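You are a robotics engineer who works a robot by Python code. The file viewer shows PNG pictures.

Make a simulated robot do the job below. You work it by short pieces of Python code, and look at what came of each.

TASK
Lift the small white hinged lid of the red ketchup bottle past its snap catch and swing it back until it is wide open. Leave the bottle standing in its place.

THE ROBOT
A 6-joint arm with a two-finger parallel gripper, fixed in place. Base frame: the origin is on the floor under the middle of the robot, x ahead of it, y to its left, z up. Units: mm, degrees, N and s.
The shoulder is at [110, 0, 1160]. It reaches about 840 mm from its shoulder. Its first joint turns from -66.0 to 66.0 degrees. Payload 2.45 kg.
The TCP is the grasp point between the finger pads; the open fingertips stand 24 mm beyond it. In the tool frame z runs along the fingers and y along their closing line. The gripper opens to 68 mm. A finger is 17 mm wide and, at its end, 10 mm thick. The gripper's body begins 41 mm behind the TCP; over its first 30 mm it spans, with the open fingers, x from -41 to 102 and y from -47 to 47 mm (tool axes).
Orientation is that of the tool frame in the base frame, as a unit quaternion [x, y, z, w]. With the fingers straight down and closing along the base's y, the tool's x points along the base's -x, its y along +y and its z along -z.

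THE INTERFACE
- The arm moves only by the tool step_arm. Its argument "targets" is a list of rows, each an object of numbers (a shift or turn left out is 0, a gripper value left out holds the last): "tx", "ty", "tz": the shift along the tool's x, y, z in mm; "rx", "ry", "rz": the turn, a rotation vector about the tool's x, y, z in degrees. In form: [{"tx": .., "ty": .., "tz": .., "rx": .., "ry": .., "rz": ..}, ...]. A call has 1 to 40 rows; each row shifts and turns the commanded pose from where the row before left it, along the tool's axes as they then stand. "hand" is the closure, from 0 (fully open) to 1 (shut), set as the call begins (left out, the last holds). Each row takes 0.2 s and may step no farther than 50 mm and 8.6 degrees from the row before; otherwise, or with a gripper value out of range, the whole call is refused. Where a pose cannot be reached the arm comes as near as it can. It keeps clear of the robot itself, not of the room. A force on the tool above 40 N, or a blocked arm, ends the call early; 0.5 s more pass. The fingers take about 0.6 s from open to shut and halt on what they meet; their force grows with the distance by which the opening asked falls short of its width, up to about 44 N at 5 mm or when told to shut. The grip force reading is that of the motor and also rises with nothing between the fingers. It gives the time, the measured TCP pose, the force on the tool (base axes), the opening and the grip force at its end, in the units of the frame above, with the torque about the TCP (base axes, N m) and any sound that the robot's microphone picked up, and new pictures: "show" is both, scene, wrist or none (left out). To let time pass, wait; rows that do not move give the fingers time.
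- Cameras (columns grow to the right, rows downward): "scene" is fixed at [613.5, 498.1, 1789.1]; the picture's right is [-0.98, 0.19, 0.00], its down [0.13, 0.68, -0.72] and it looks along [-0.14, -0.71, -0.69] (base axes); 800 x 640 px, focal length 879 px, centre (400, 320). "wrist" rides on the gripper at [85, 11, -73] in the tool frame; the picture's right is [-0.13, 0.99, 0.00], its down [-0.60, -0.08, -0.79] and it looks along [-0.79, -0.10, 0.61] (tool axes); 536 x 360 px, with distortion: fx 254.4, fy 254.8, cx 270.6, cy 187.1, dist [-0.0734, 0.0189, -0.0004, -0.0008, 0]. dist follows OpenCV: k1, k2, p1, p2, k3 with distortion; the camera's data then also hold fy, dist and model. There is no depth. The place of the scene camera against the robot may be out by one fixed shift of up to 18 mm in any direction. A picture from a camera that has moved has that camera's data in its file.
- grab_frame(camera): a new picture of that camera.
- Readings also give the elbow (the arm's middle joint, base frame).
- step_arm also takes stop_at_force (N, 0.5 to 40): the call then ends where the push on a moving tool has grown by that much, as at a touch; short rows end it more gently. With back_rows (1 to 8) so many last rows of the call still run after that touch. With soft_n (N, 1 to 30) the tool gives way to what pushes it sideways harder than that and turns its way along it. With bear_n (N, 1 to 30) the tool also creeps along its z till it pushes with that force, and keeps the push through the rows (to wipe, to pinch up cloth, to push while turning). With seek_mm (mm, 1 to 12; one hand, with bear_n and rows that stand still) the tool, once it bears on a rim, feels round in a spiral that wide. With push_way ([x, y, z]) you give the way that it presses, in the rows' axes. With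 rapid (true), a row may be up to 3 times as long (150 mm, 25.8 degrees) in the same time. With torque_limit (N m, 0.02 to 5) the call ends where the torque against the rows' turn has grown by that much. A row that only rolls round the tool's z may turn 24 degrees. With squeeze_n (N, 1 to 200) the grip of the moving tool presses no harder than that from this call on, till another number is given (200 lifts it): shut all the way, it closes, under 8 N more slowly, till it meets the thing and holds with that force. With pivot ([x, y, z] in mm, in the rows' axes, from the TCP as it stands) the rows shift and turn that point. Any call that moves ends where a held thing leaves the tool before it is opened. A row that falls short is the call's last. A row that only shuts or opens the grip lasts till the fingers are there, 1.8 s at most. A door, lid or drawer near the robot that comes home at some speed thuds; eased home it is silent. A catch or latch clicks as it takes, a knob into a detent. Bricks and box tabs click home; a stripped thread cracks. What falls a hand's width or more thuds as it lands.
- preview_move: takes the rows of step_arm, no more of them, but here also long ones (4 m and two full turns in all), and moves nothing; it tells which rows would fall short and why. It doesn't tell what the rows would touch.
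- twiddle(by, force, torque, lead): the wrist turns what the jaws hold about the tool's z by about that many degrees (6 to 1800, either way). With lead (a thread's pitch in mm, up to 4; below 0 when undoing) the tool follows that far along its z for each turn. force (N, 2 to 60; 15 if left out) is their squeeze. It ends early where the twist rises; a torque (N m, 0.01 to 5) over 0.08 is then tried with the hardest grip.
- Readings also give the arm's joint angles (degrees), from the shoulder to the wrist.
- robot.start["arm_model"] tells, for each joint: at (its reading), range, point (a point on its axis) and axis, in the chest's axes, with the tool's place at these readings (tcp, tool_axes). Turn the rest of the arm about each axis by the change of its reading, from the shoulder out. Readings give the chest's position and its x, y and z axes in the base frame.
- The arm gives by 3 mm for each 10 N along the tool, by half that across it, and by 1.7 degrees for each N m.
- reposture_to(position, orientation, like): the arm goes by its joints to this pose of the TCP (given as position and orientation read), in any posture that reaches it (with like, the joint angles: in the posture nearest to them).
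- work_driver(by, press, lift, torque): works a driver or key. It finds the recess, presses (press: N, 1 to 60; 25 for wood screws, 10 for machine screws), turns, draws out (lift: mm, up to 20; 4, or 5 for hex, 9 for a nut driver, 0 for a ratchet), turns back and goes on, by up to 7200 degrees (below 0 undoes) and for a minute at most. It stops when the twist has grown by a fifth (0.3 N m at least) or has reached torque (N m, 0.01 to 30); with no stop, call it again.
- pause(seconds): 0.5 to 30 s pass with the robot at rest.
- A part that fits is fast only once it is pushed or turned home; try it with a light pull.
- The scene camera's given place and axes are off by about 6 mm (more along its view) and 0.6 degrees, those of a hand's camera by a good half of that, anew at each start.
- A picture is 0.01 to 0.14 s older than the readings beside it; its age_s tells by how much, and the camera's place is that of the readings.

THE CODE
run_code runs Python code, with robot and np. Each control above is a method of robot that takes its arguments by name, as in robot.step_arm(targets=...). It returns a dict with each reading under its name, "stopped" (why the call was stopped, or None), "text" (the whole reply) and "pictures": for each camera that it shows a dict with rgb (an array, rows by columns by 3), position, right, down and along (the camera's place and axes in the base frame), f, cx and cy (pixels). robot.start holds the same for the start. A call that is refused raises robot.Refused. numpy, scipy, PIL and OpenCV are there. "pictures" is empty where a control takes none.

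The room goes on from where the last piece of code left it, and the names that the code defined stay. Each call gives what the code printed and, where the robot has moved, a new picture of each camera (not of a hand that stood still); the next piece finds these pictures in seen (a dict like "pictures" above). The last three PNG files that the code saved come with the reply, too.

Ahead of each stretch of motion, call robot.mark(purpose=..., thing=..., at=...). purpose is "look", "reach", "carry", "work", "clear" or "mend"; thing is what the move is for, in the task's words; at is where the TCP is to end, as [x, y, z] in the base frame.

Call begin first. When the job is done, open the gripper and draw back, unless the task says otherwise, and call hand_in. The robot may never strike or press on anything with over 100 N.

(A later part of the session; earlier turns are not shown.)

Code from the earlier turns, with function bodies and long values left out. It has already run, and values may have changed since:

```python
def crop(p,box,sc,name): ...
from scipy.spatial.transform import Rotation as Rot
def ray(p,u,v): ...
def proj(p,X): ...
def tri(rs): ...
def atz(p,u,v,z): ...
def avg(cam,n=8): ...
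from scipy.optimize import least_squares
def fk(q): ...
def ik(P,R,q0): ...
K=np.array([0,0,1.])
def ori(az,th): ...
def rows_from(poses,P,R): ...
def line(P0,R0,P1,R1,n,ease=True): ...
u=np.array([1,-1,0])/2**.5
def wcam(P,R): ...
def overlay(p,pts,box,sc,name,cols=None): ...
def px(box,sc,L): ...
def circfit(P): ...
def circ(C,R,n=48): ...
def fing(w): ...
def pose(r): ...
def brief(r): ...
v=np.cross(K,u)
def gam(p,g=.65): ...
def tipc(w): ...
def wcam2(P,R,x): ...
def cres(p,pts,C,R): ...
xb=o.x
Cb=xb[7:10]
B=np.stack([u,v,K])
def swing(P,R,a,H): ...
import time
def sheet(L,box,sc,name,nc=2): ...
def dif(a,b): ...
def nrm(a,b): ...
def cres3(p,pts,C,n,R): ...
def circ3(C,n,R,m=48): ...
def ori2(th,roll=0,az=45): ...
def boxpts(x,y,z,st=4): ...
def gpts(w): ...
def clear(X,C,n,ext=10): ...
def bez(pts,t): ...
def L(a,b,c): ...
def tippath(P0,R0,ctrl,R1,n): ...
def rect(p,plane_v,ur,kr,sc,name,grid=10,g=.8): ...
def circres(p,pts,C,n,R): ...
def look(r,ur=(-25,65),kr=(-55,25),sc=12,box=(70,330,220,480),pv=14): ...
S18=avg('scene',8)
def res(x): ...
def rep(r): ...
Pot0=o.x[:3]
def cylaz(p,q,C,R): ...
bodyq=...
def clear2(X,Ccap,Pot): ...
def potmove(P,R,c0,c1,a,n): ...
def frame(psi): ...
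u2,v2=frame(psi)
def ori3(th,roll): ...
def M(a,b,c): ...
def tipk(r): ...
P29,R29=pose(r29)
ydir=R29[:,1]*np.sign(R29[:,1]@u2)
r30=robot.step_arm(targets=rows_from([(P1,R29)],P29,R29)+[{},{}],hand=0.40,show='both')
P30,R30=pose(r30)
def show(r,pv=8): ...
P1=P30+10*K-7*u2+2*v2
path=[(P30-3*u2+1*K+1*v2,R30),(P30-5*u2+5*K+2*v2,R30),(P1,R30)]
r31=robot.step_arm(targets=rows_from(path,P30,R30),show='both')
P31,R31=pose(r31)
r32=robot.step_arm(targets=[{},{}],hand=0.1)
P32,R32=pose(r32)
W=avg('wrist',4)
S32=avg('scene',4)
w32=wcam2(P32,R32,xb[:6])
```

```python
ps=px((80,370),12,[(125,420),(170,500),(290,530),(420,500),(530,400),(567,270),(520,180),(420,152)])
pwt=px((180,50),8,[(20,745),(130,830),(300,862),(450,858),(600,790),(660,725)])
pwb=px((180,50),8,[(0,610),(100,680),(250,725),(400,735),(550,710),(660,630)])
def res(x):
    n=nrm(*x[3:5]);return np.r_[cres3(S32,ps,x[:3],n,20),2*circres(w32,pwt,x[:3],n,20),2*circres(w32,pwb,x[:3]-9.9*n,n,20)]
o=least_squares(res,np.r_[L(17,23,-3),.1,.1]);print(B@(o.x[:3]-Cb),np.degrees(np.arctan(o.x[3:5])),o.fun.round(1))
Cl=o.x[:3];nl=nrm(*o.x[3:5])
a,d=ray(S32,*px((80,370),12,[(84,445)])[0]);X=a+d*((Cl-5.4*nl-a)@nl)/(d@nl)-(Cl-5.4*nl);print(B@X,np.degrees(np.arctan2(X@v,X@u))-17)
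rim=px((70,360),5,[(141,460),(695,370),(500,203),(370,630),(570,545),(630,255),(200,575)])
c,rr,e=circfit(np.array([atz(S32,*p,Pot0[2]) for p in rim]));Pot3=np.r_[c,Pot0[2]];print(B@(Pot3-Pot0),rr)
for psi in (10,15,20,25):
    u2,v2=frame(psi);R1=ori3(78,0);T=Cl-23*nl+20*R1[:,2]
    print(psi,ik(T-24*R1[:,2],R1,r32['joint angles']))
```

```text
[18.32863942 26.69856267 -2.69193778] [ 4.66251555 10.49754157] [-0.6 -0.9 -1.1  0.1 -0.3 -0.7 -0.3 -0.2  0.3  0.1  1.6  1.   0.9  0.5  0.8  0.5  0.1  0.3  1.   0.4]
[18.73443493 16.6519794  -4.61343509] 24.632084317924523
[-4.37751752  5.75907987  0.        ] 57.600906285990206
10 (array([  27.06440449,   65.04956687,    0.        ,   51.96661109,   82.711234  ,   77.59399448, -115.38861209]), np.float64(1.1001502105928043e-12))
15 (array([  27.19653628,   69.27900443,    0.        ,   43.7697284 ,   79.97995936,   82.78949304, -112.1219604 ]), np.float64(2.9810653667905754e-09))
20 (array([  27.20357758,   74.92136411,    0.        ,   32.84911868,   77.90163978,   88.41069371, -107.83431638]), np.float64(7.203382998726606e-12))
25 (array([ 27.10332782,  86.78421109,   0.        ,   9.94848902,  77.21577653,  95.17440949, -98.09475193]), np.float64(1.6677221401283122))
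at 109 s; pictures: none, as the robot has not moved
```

```python
def follow(r,path,tries=4,**kw):
    for k in range(tries):
        P,R=pose(r)
        r=robot.step_arm(targets=rows_from(path,P,R),show='both',**kw);rep(r)
        if not(r['stopped'] and 'left the tool' in r['stopped']): break
        P,R=pose(r)
        d=[np.linalg.norm(p-P)+np.degrees(Rot.from_matrix(R.T@q_).magnitude()) for p,q_ in path];i=int(np.argmin(d))
        if d[-1]<2.5: break
        path=path[i:]
    return r
psi=17;u2,v2=frame(psi);R1=ori3(78,5)
N=Cl-24.5*nl;T1=N+20*R1[:,2]
path=tippath(P32,R32,[P32+24*R32[:,2]+12*K+12*u2,T1+50*K-5*v2+2*u2,T1+22*K+2*u2,T1],R1,9)
print([(B@(p+24*r_[:,2]-Cb)).round() for p,r_ in path])
print([clear2(p+bodyq@r_.T,Cl,Pot3) for p,r_ in path])
robot.mark(purpose='reach',thing='white hinged lid of the ketchup bottle',at=[float(x) for x in path[-1][0].round()])
r33=follow(r32,path,hand=0.02)
P33,R33=pose(r33);r34=r33
if np.linalg.norm(r33['contact_force'])<4:
    psi=-3;u2,v2=frame(psi);R2_=ori3(84,8)
    N2=np.r_[(Pot3+9*u)[:2],Cb[2]-24];T2=N2+21*R2_[:,2]
    path=[(P33,R33)]*3+tippath(P33,R33,[T2],R2_,6)
    print([clear2(p+bodyq@r_.T,Cl,Pot3)[1] for p,r_ in path])
    robot.mark(purpose='mend',thing='red ketchup bottle',at=[float(x) for x in path[-1][0].round()])
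    r34=follow(r33,path,hand=0.58)
P34,R34=pose(r34)
w34,S34=show(r34)
```

```text
[array([-4., 26.,  4.]), array([ 1., 28.,  8.]), array([ 5., 31., 10.]), array([ 9., 34.,  8.]), array([11., 37.,  3.]), array([12., 39., -5.]), array([ 12.,  41., -16.]), array([ 11.,  41., -25.]), array([ 11.,  41., -31.])]
[(41, 25), (40, 25), (39, 23), (36, 21), (33, 18), (29, 15), (25, 12), (21, 10), (18, 10)]
111.4 tip [ 10.4  41.7 -34.9] F [-0.  -1.7  0.2] T [0.01 0.   0.01] w 66.1 0.1 None []
[10, 10, 10, 10, 10, 10, 9, 9, 9]
114.7 tip [  7.   26.6 -28.7] F [ 0.1  0.4 -6.2] T [-0.03 -0.    0.02] w 28.7 6.9 stopped in row 9: the held thing left the tool; the commanded pose is now the measured one []
115.2 tip [  7.7  28.1 -27.5] F [ 0.9  0.8 -8.6] T [-0.02 -0.05  0.  ] w 28.8 6.9 None []
at 115 s; pictures: scene, wrist, a.png, b.png
```

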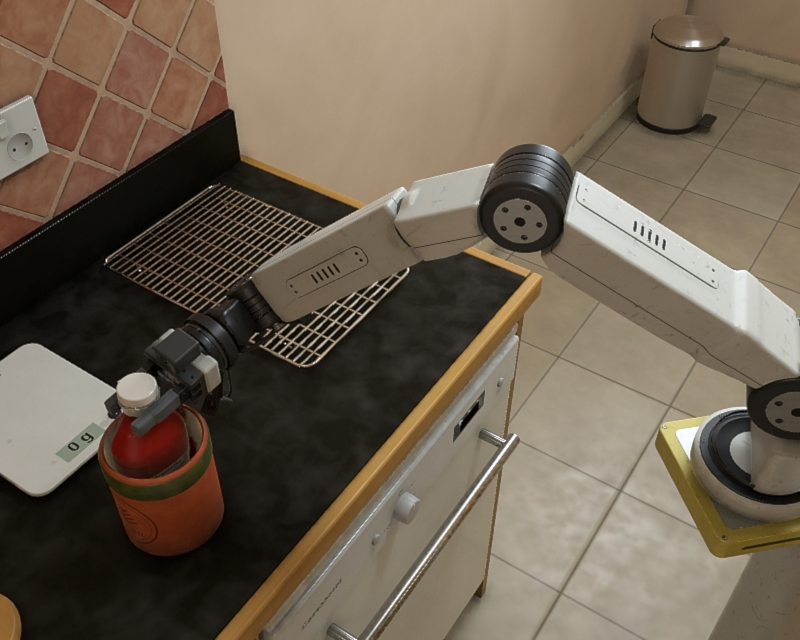

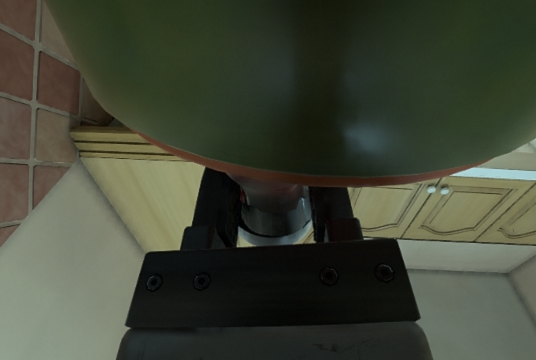

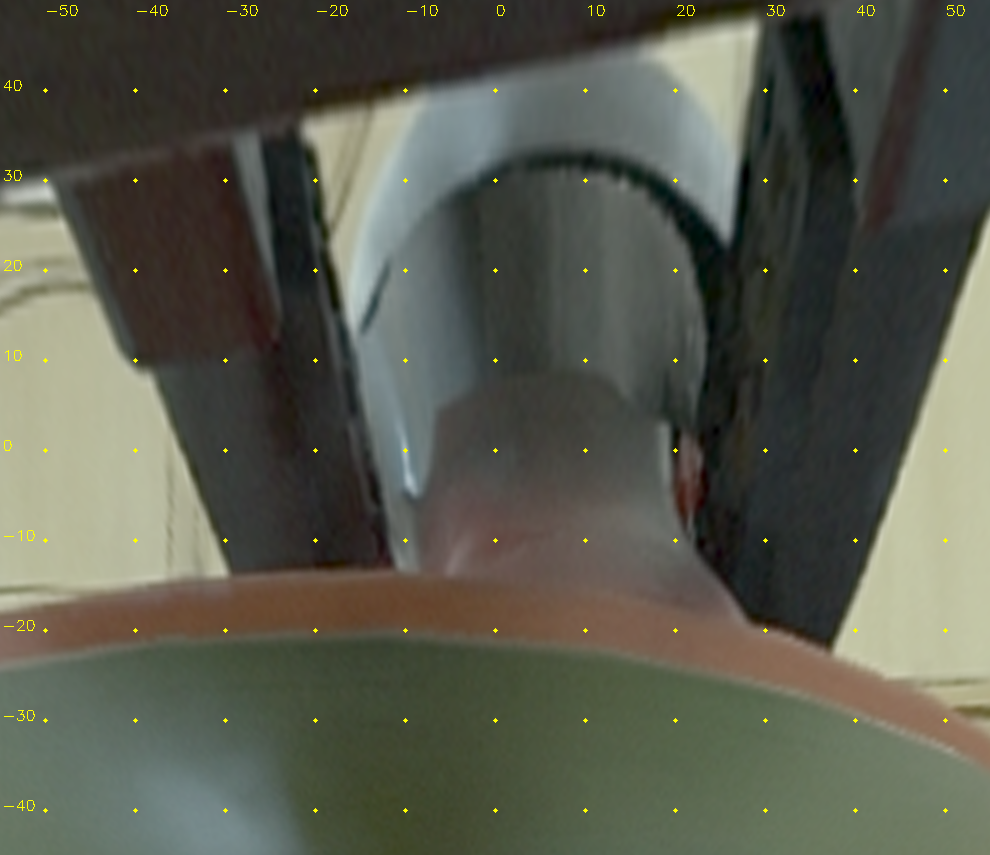

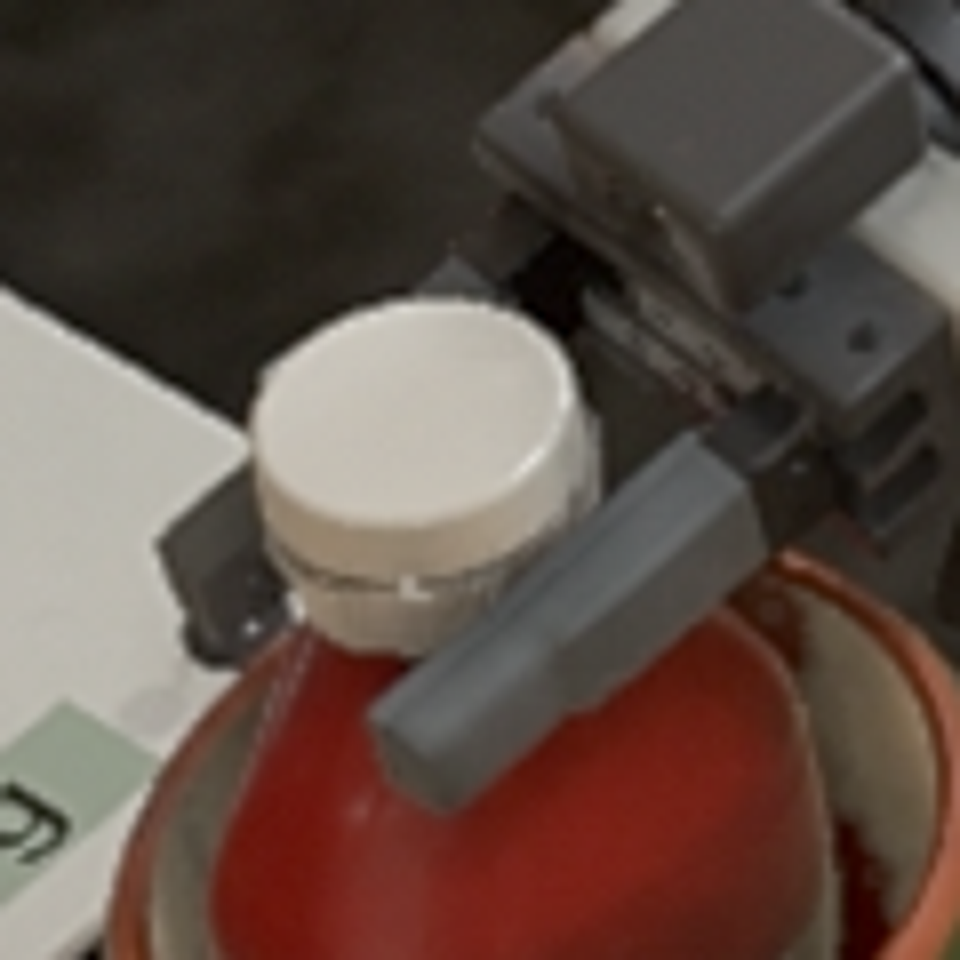

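```python
def ysgn(R): return np.sign(R[:,1]@u2)
def edge(P,R,gap,side,up): return P+R@np.array([-8.5*up,side*ysgn(R)*gap/2,0])
def from_edge(E,R,gap,side,up): return E-R@np.array([-8.5*up,side*ysgn(R)*gap/2,0])
Bk=edge(P34,R34,32.6,-1,-1)
def pry(rs,gs): return [(from_edge(Bk,ori3(84,a),g,-1,-1),ori3(84,a)) for a,g in zip(rs,gs)]
p1=pry([12,19,25],[33.5,35,36]);p2=pry([31,37,42],[38.5,41,42])
robot.mark(purpose='work',thing='white hinged lid of the ketchup bottle',at=[float(x) for x in p2[-1][0].round()])
r35=follow(r34,p1,hand=0.528);r36=r35
if np.linalg.norm(r35['contact_force'])<20: r36=follow(r35,p2,hand=0.44)
P36,R36=pose(r36)
w36,S36=show(r36,3)
crop(gam(r35['pictures']['scene'],.8),(85,335,205,455),8,'c.png')
```

```text
116.3 tip [  5.9  26.2 -19. ] F [-0.9  0.4 -2.1] T [0.01 0.08 0.  ] w 32.4 3.4 None []
117.6 tip [  3.6  29.4 -18. ] F [-1.  -0.1 -2.7] T [0.02 0.15 0.  ] w 36.6 1.5 None []
at 118 s; pictures: scene, wrist, a.png, b.png, c.png
```

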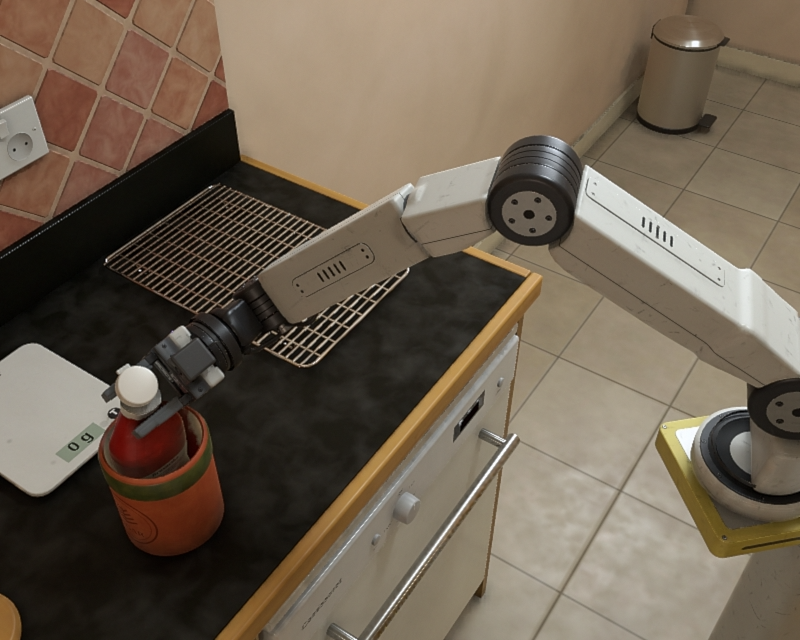

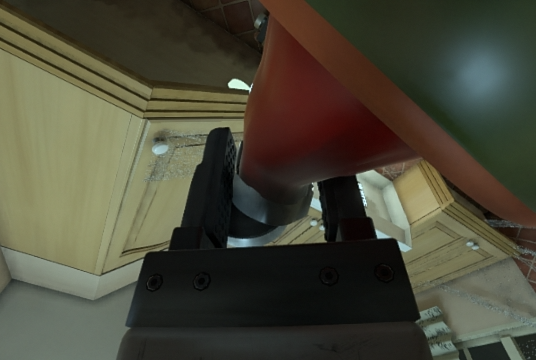

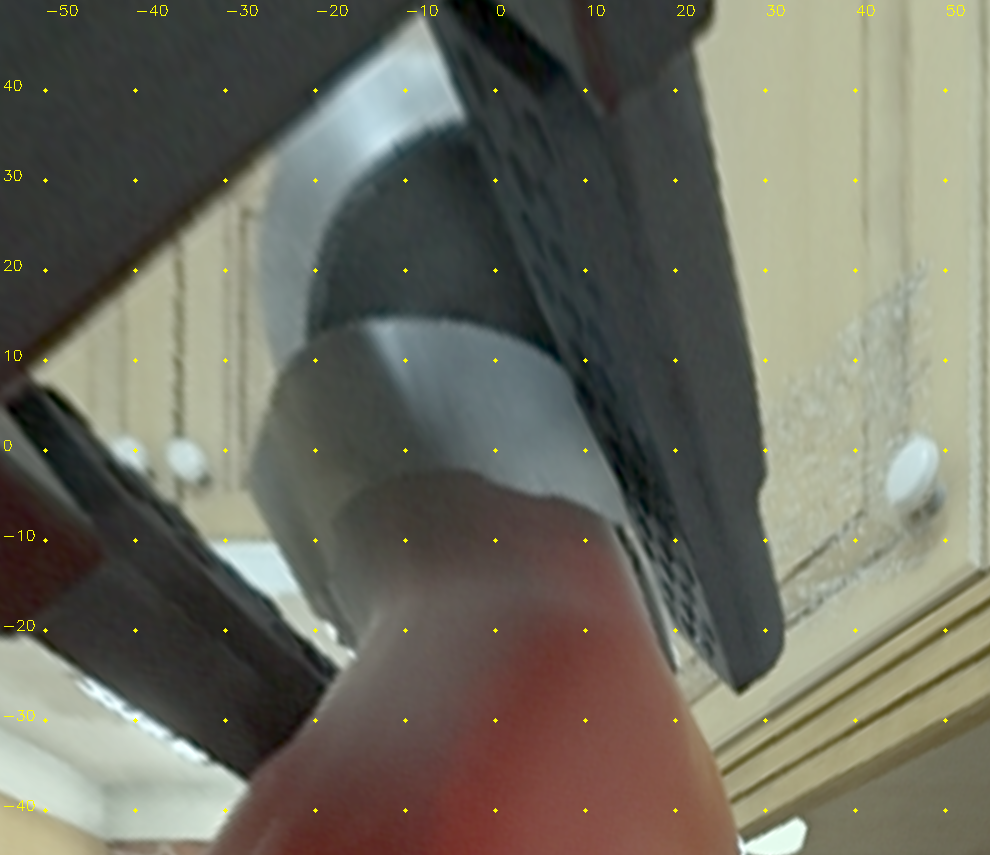

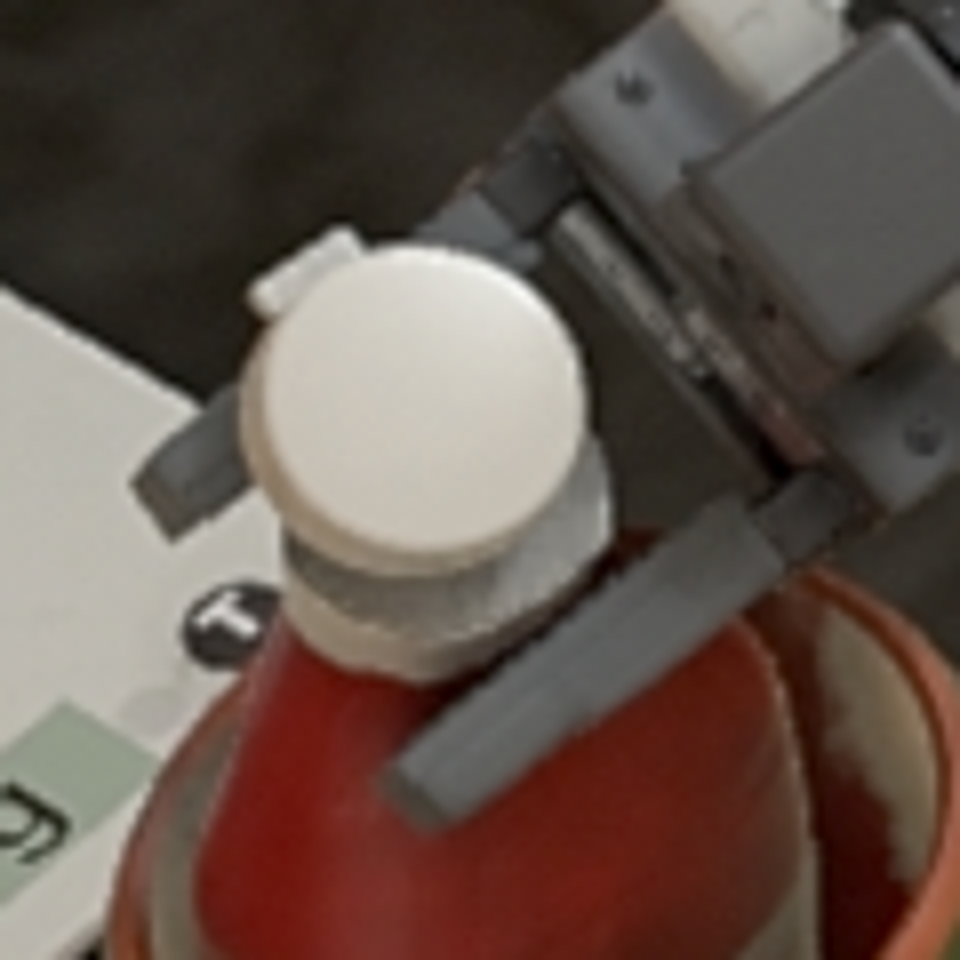

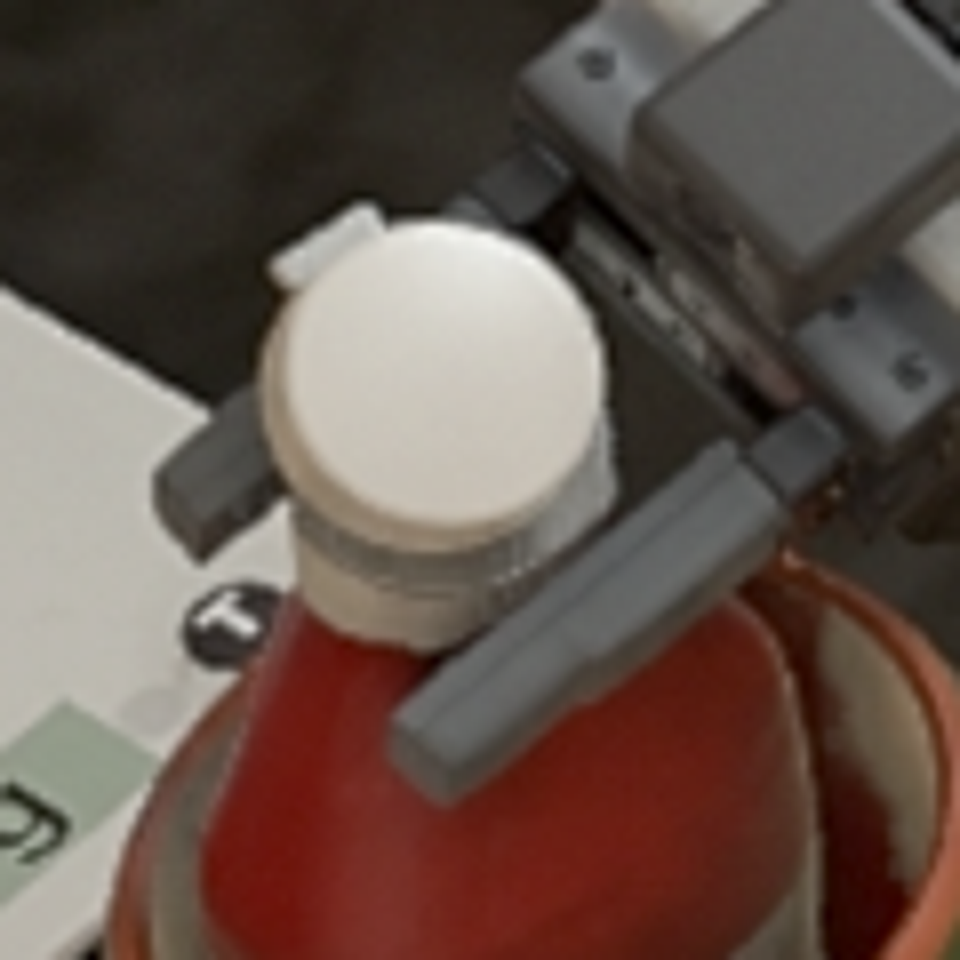

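```python
path=[(P36+a*u2+b*K-c*v2,R36) for a,b,c in [(-3,1.5,0),(-8,4,1),(-14,6.5,3),(-19,8,4),(-22,9,5)]]
robot.mark(purpose='work',thing='white hinged lid of the ketchup bottle',at=[float(x) for x in path[-1][0].round()])
r37=follow(r36,path);P37,R37=pose(r37)
w37,S37=show(r37,3)
```

```text
118.4 tip [ -2.9  28.7 -13.2] F [ 0.1 -0.  -2.4] T [ 0.05  0.15 -0.02] w 36.6 1.6 None []
at 118 s; pictures: scene, wrist, a.png, b.png
```

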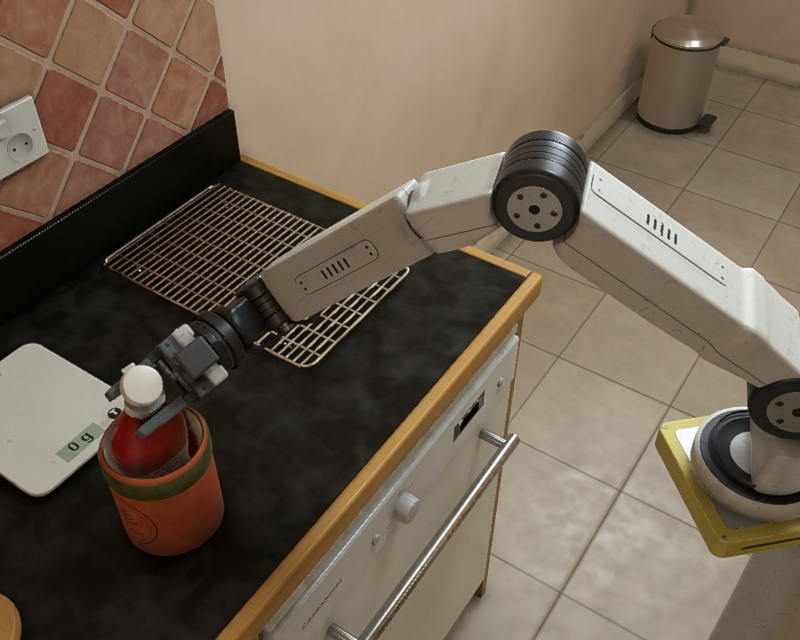

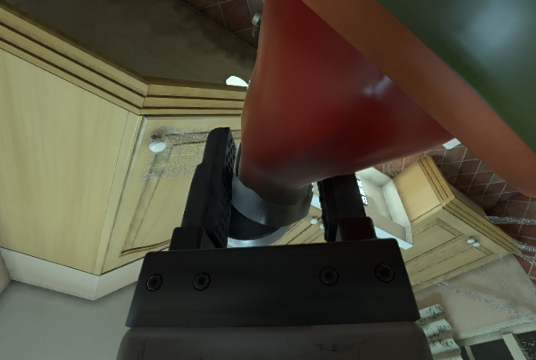

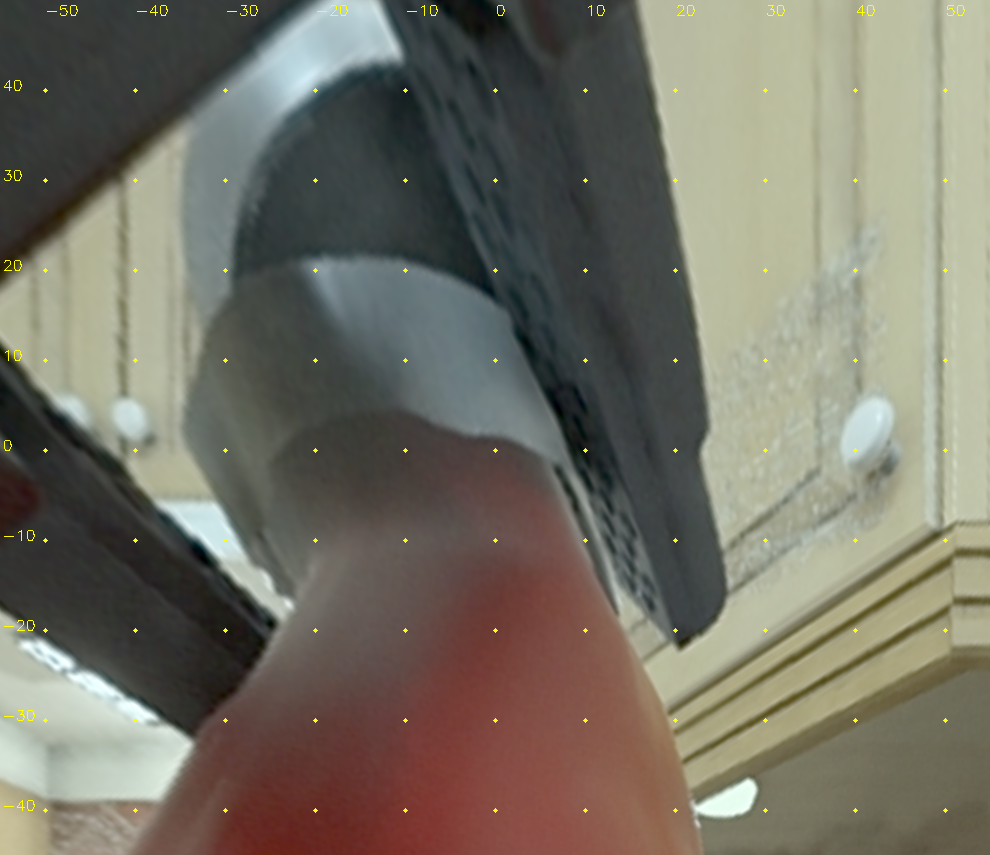

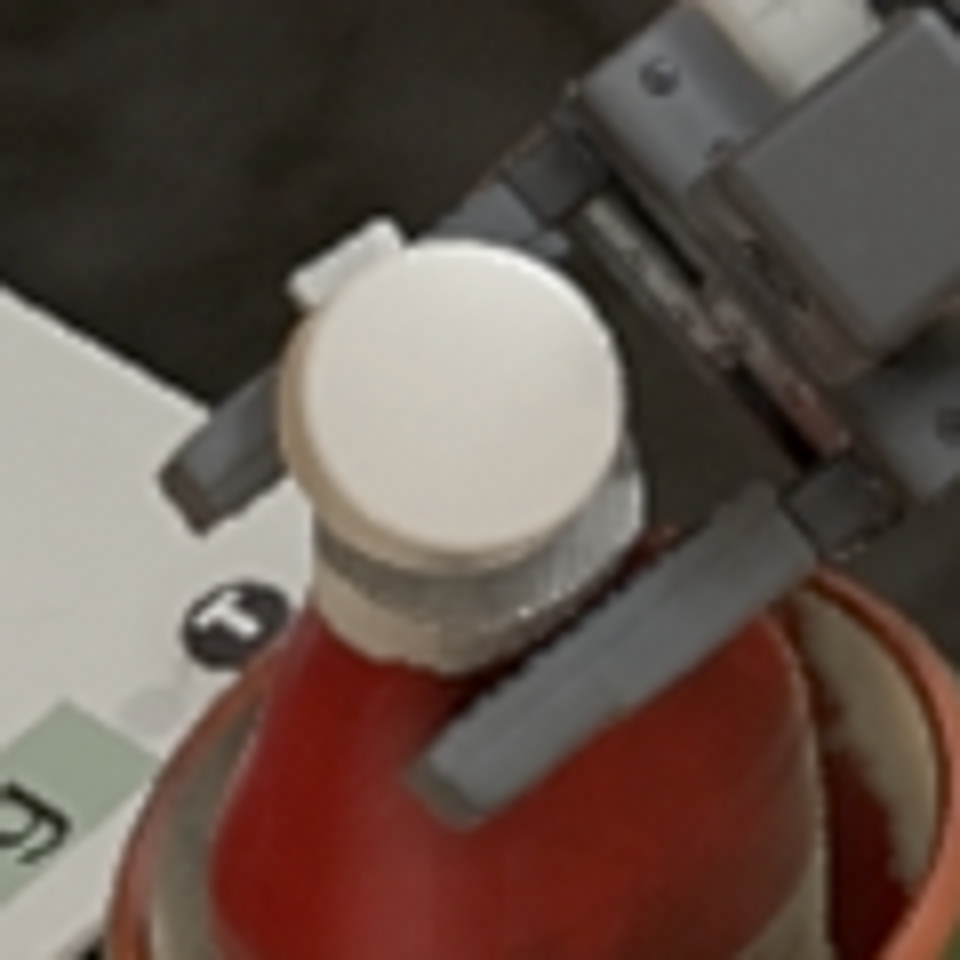

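```python
print(r37['text'])
W=avg('wrist',1);S=avg('scene',1)
rr=dict(r37);rr['pictures']={'wrist':W,'scene':S}
w37,S37=show(rr,3)
ps=px((85,335),8,[(304,400),(340,490),(470,551),(580,505),(622,410),(580,300),(455,240),(345,285)])
print(B@(edge(P37,R37,40.4,1,1)-Cb))
```

```text
clock: 118.4
position: [734.3, -133.8, 1114.2]
orientation: [-0.466, 0.571, -0.007, 0.676]
contact_force: [0.1, -0.1, -2.4]
torque: [0.14, 0.07, -0.02]
width: 36.6
gripper_force: 1.6
joint angles: [26.6, 51.9, 0.0, 79.0, 102.9, 68.2, -172.1]
elbow: [345.7, -121.7, 1335.4]
out of reach, approached as far as the arm can: row 3 (row 3: joint 6 at its end (1 is at the shoulder); short by 8.0 mm and 0.0 degrees)
joints allow a turn about the tool's z of: [340.0, 0.0]
chest position: [110.4, -0.8, 1160.5]
chest axes: [[1.0, 0.0, 0.0], [0.0, 1.0, 0.0], [0.0, 0.0, 1.0]]
[4.6018927  5.50505967 8.21875339]
at 118 s; pictures: a.png, b.png
```

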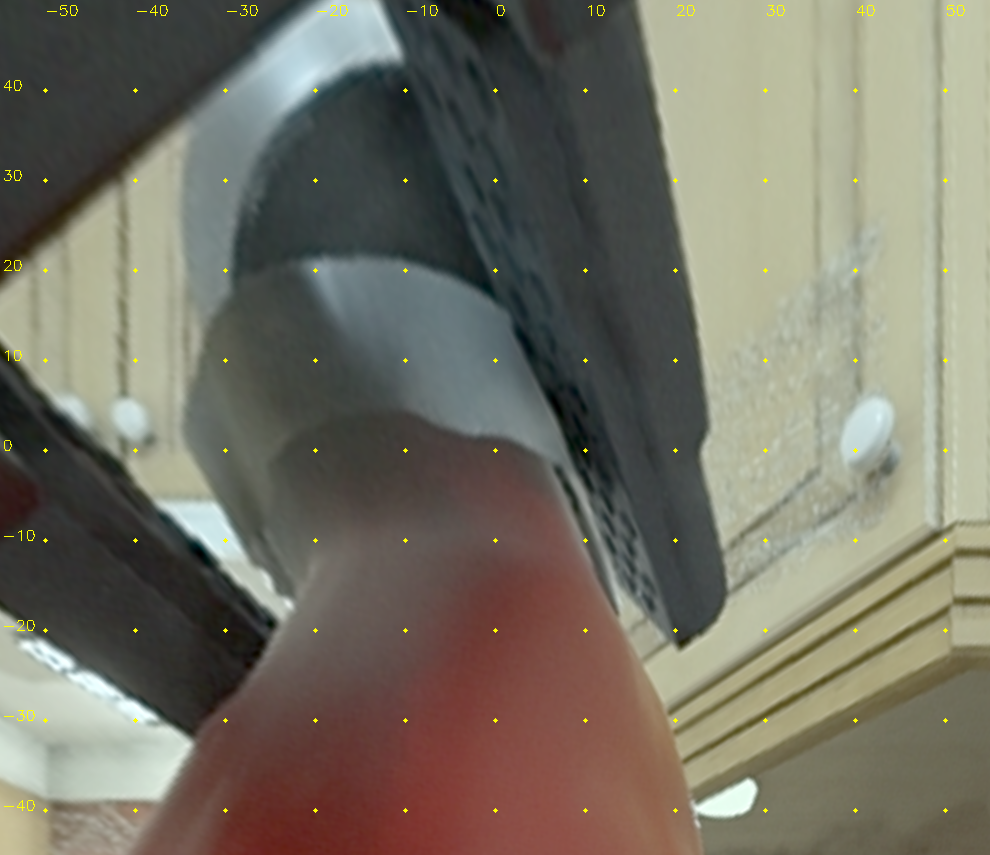

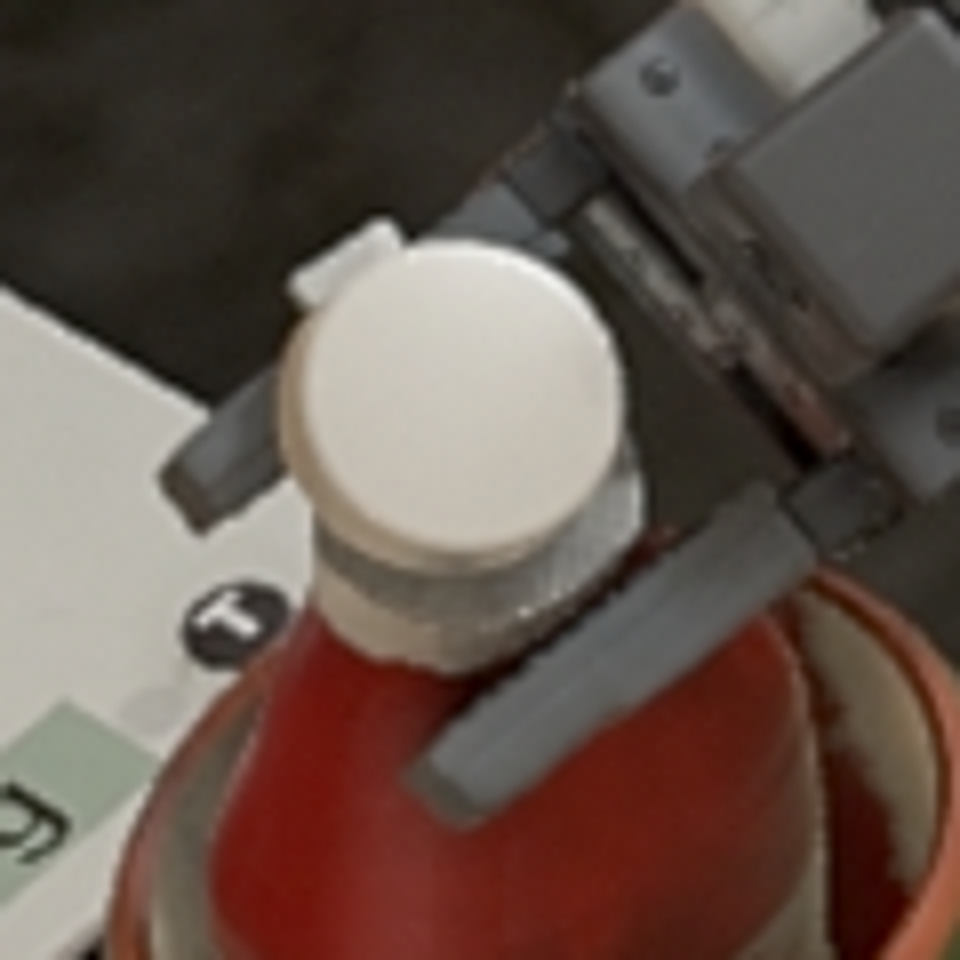

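```python
print(robot.preview_move(targets=[{}])['text'])
A0=edge(P37,R37,40.4,1,1)
spec=[(-1,2,83,38,46),(-3,5,82,34,52),(-6,8,81,30,52),(-10,10,80,27,52),(-14,11.5,79,25,52),(-17,12,78,24,52)]
path=[(from_edge(A0+a*u2+b*K-i*v2,ori3(th,ro),g,1,1),ori3(th,ro)) for i,(a,b,th,ro,g) in enumerate(spec)]
pv=robot.preview_move(targets=rows_from(path,P37,R37))['text'];print(pv)
if 'every row' in pv:
    robot.mark(purpose='work',thing='white hinged lid of the ketchup bottle',at=[float(x) for x in path[-1][0].round()])
    r38=follow(r37,path,hand=0.29);P38,R38=pose(r38);print(r38['joint angles'],B@(edge(P38,R38,r38['width']+3.8,1,1)-Cb))
    w38,S38=show(r38,3)
```

```text
every row is in reach
every row is in reach
120.1 tip [-28.8  25.   -2.2] F [-0.8 -0.   0. ] T [ 0.05 -0.01  0.  ] w 48.9 0.1 None []
[25.6, 43.6, 0.0, 88.4, 100.6, 62.4, -156.7] [-11.46466175   2.31661375  20.6838545 ]
at 120 s; pictures: scene, wrist, a.png, b.png
```

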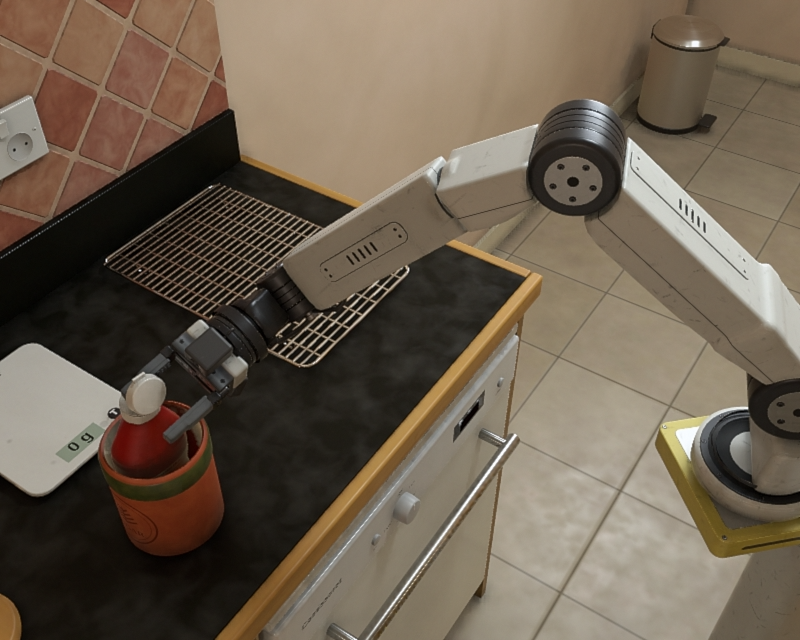

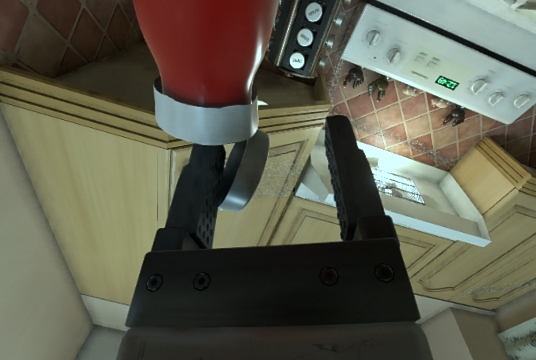

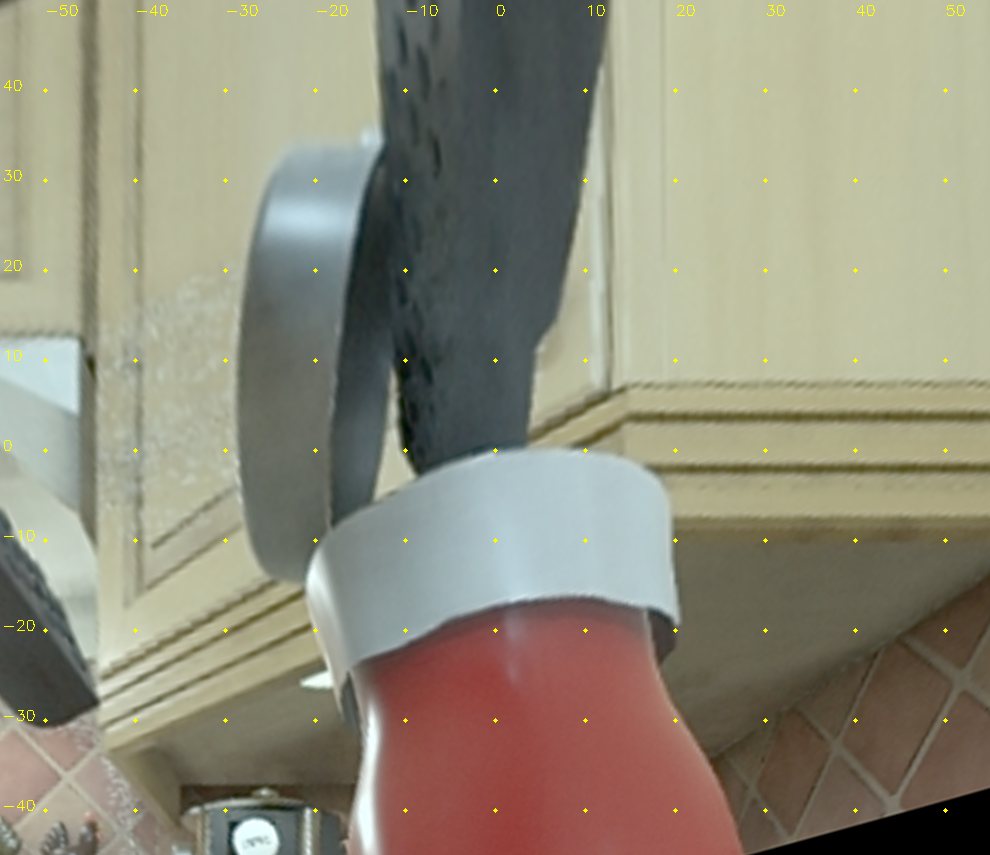

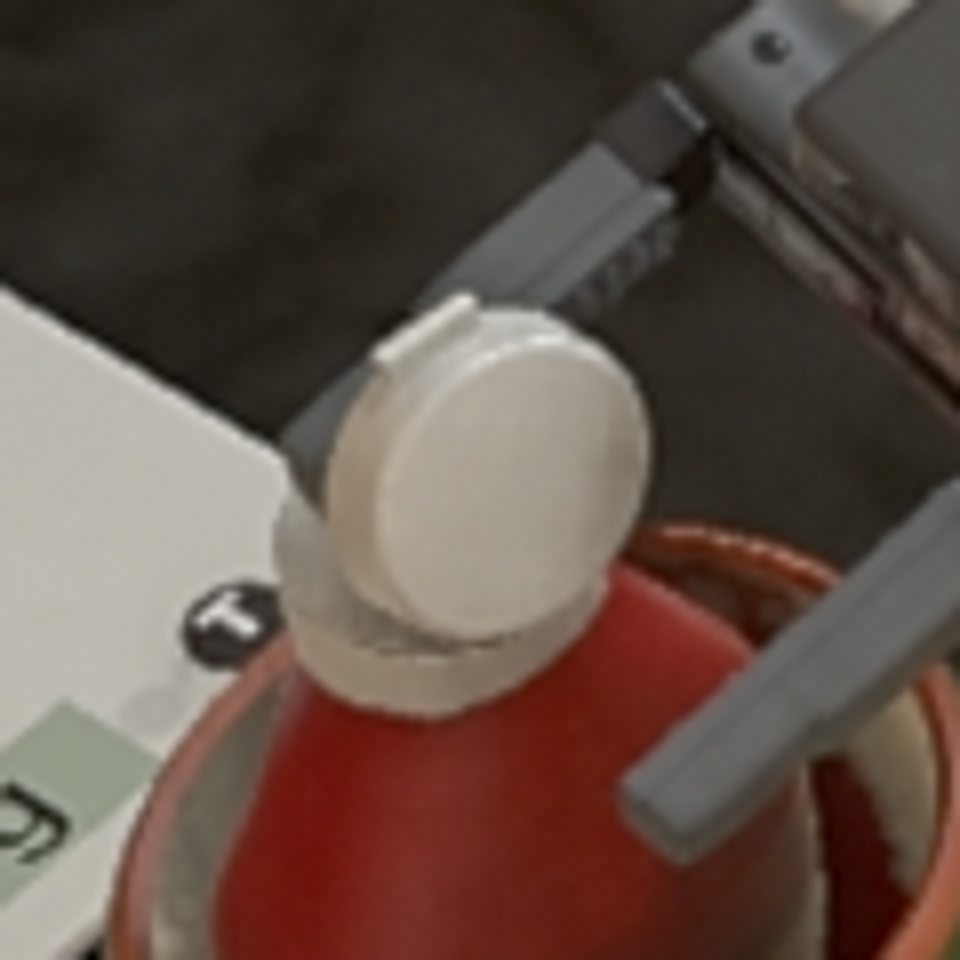

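```python
E0=edge(P38,R38,52.7,1,-1);ev=(E0-Cb)@v;print(B@(E0-Cb))
def Earc(a,r,h=(-17,-11)): return L(h[0]+r*np.cos(np.radians(a)),ev,h[1]+r*np.sin(np.radians(a)))
Rr_=ori3(80,24)
path=[(from_edge(Earc(a,r_),Rr_,g,1,-1),Rr_) for a,r_,g in [(62,21,55),(76,23,62),(92,25,65),(106,26,65),(118,27,65),(126,27,65),(130,27,65)]]
pv=robot.preview_move(targets=rows_from(path,P38,R38))['text'];print(pv)
if 'every row' in pv:
    robot.mark(purpose='work',thing='white hinged lid of the ketchup bottle',at=[float(x) for x in path[-1][0].round()])
    r39=follow(r38,path,hand=0.1,stop_at_force=4);P39,R39=pose(r39);print(r39['joint angles'],B@(edge(P39,R39,r39['width']+3.8,1,-1)-Cb))
    def show(r,pv=3):
        P,R=pose(r);w=wcam2(P,R,xb[:6]);w['rgb']=r['pictures']['wrist']['rgb'];S=dict(r['pictures']['scene']);S['position']=S18['position']
        rect(w,pv,(-80,35),(-50,45),9,'a.png',g=.6);crop(gam(S,.8),(95,345,225,475),7.5,'b.png');return w,S
    w39,S39=show(r39)
```

```text
[-4.87697449 -1.58517098  5.50563153]
every row is in reach
122.6 tip [-66.6  23.9   0.5] F [0.2 0.6 0.5] T [ 0.02 -0.01  0.06] w 61.6 0.2 None []
[24.5, 39.7, 0.0, 96.4, 103.8, 64.5, -161.4] [-36.30530431  -2.78475766  10.08974112]
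at 123 s; pictures: scene, wrist, a.png, b.png
```

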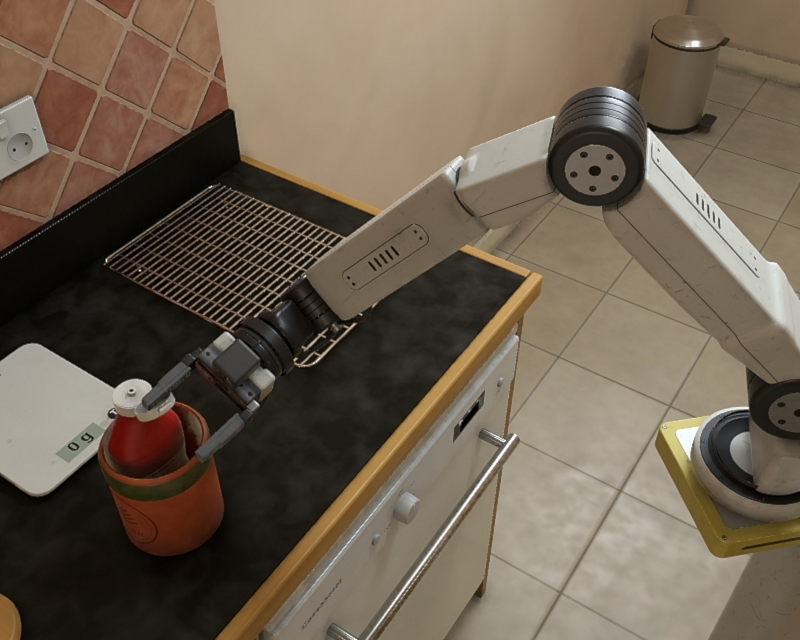

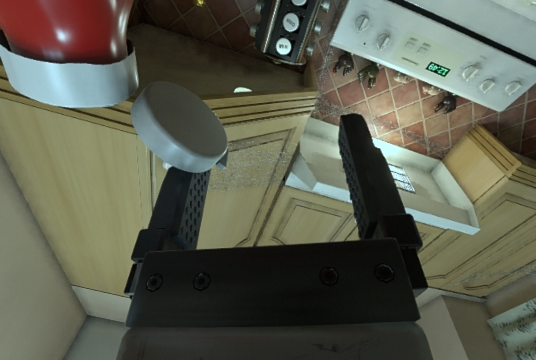

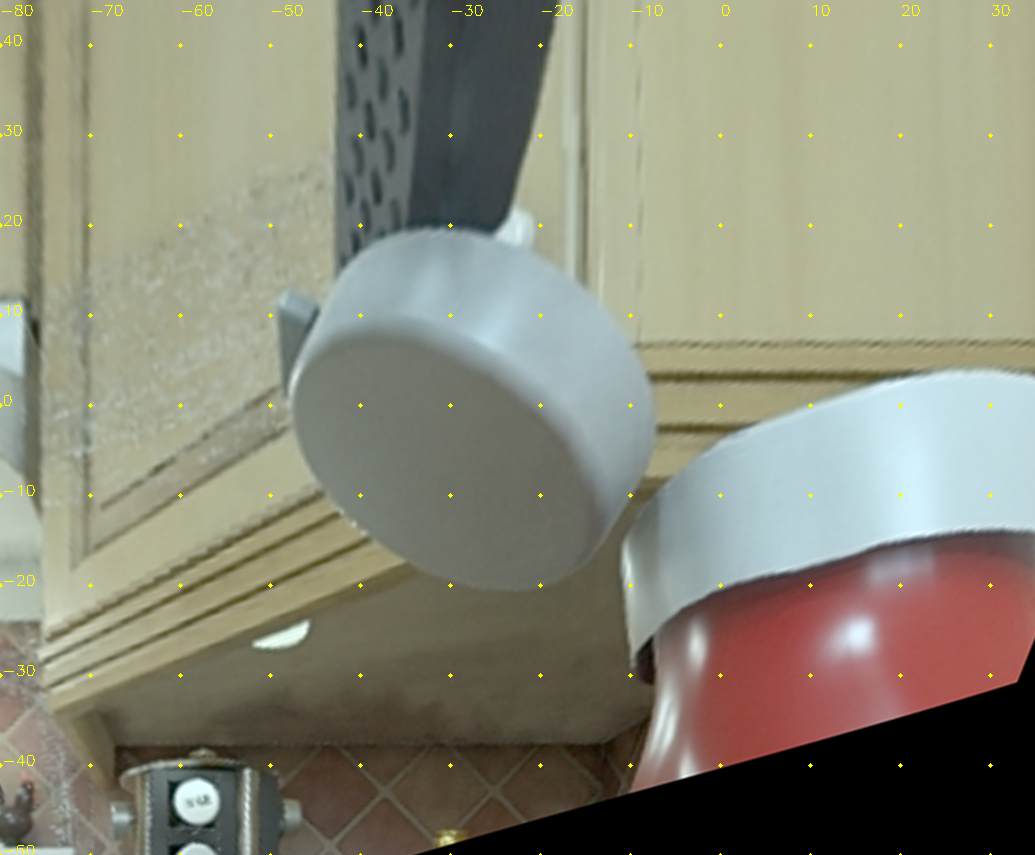

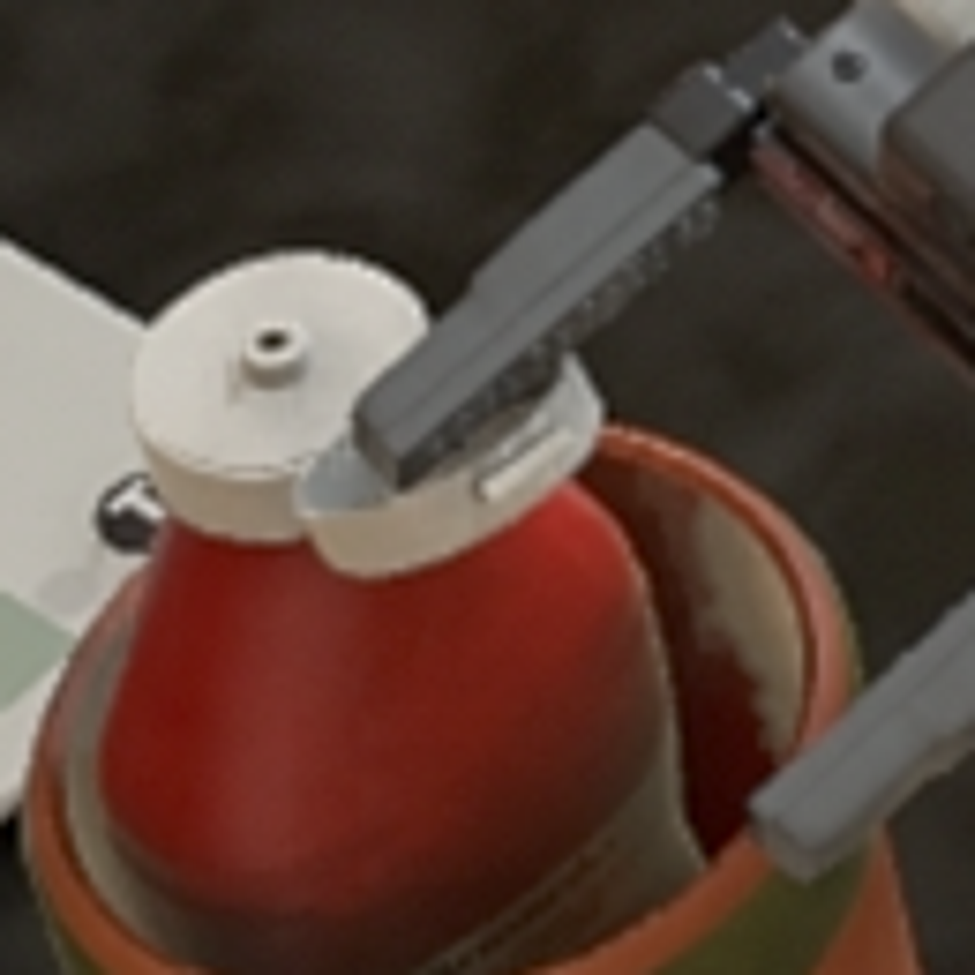

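```python
path=[(P39-a*u2-b*K,R39) for a,b in [(1,2),(2,5),(2.5,8),(3,10)]]
robot.mark(purpose='work',thing='white hinged lid of the ketchup bottle',at=[float(x) for x in path[-1][0].round()])
r40=follow(r39,path,stop_at_force=2);P40,R40=pose(r40);print(B@(edge(P40,R40,r40['width']+3.8,1,-1)-Cb))
w40,S40=show(r40)
```

```text
124.3 tip [-71.8  26.6 -11.4] F [-2.2  0.9 -1.1] T [0.26 0.3  0.17] w 61.5 0.2 stopped in row 4: the force on the tool changed by as much as was asked; the commanded pose now lies on the row's line, as far along as the tool got []
[-41.1173159    0.26861366  -2.3765927 ]
at 124 s; pictures: scene, wrist, a.png, b.png
```

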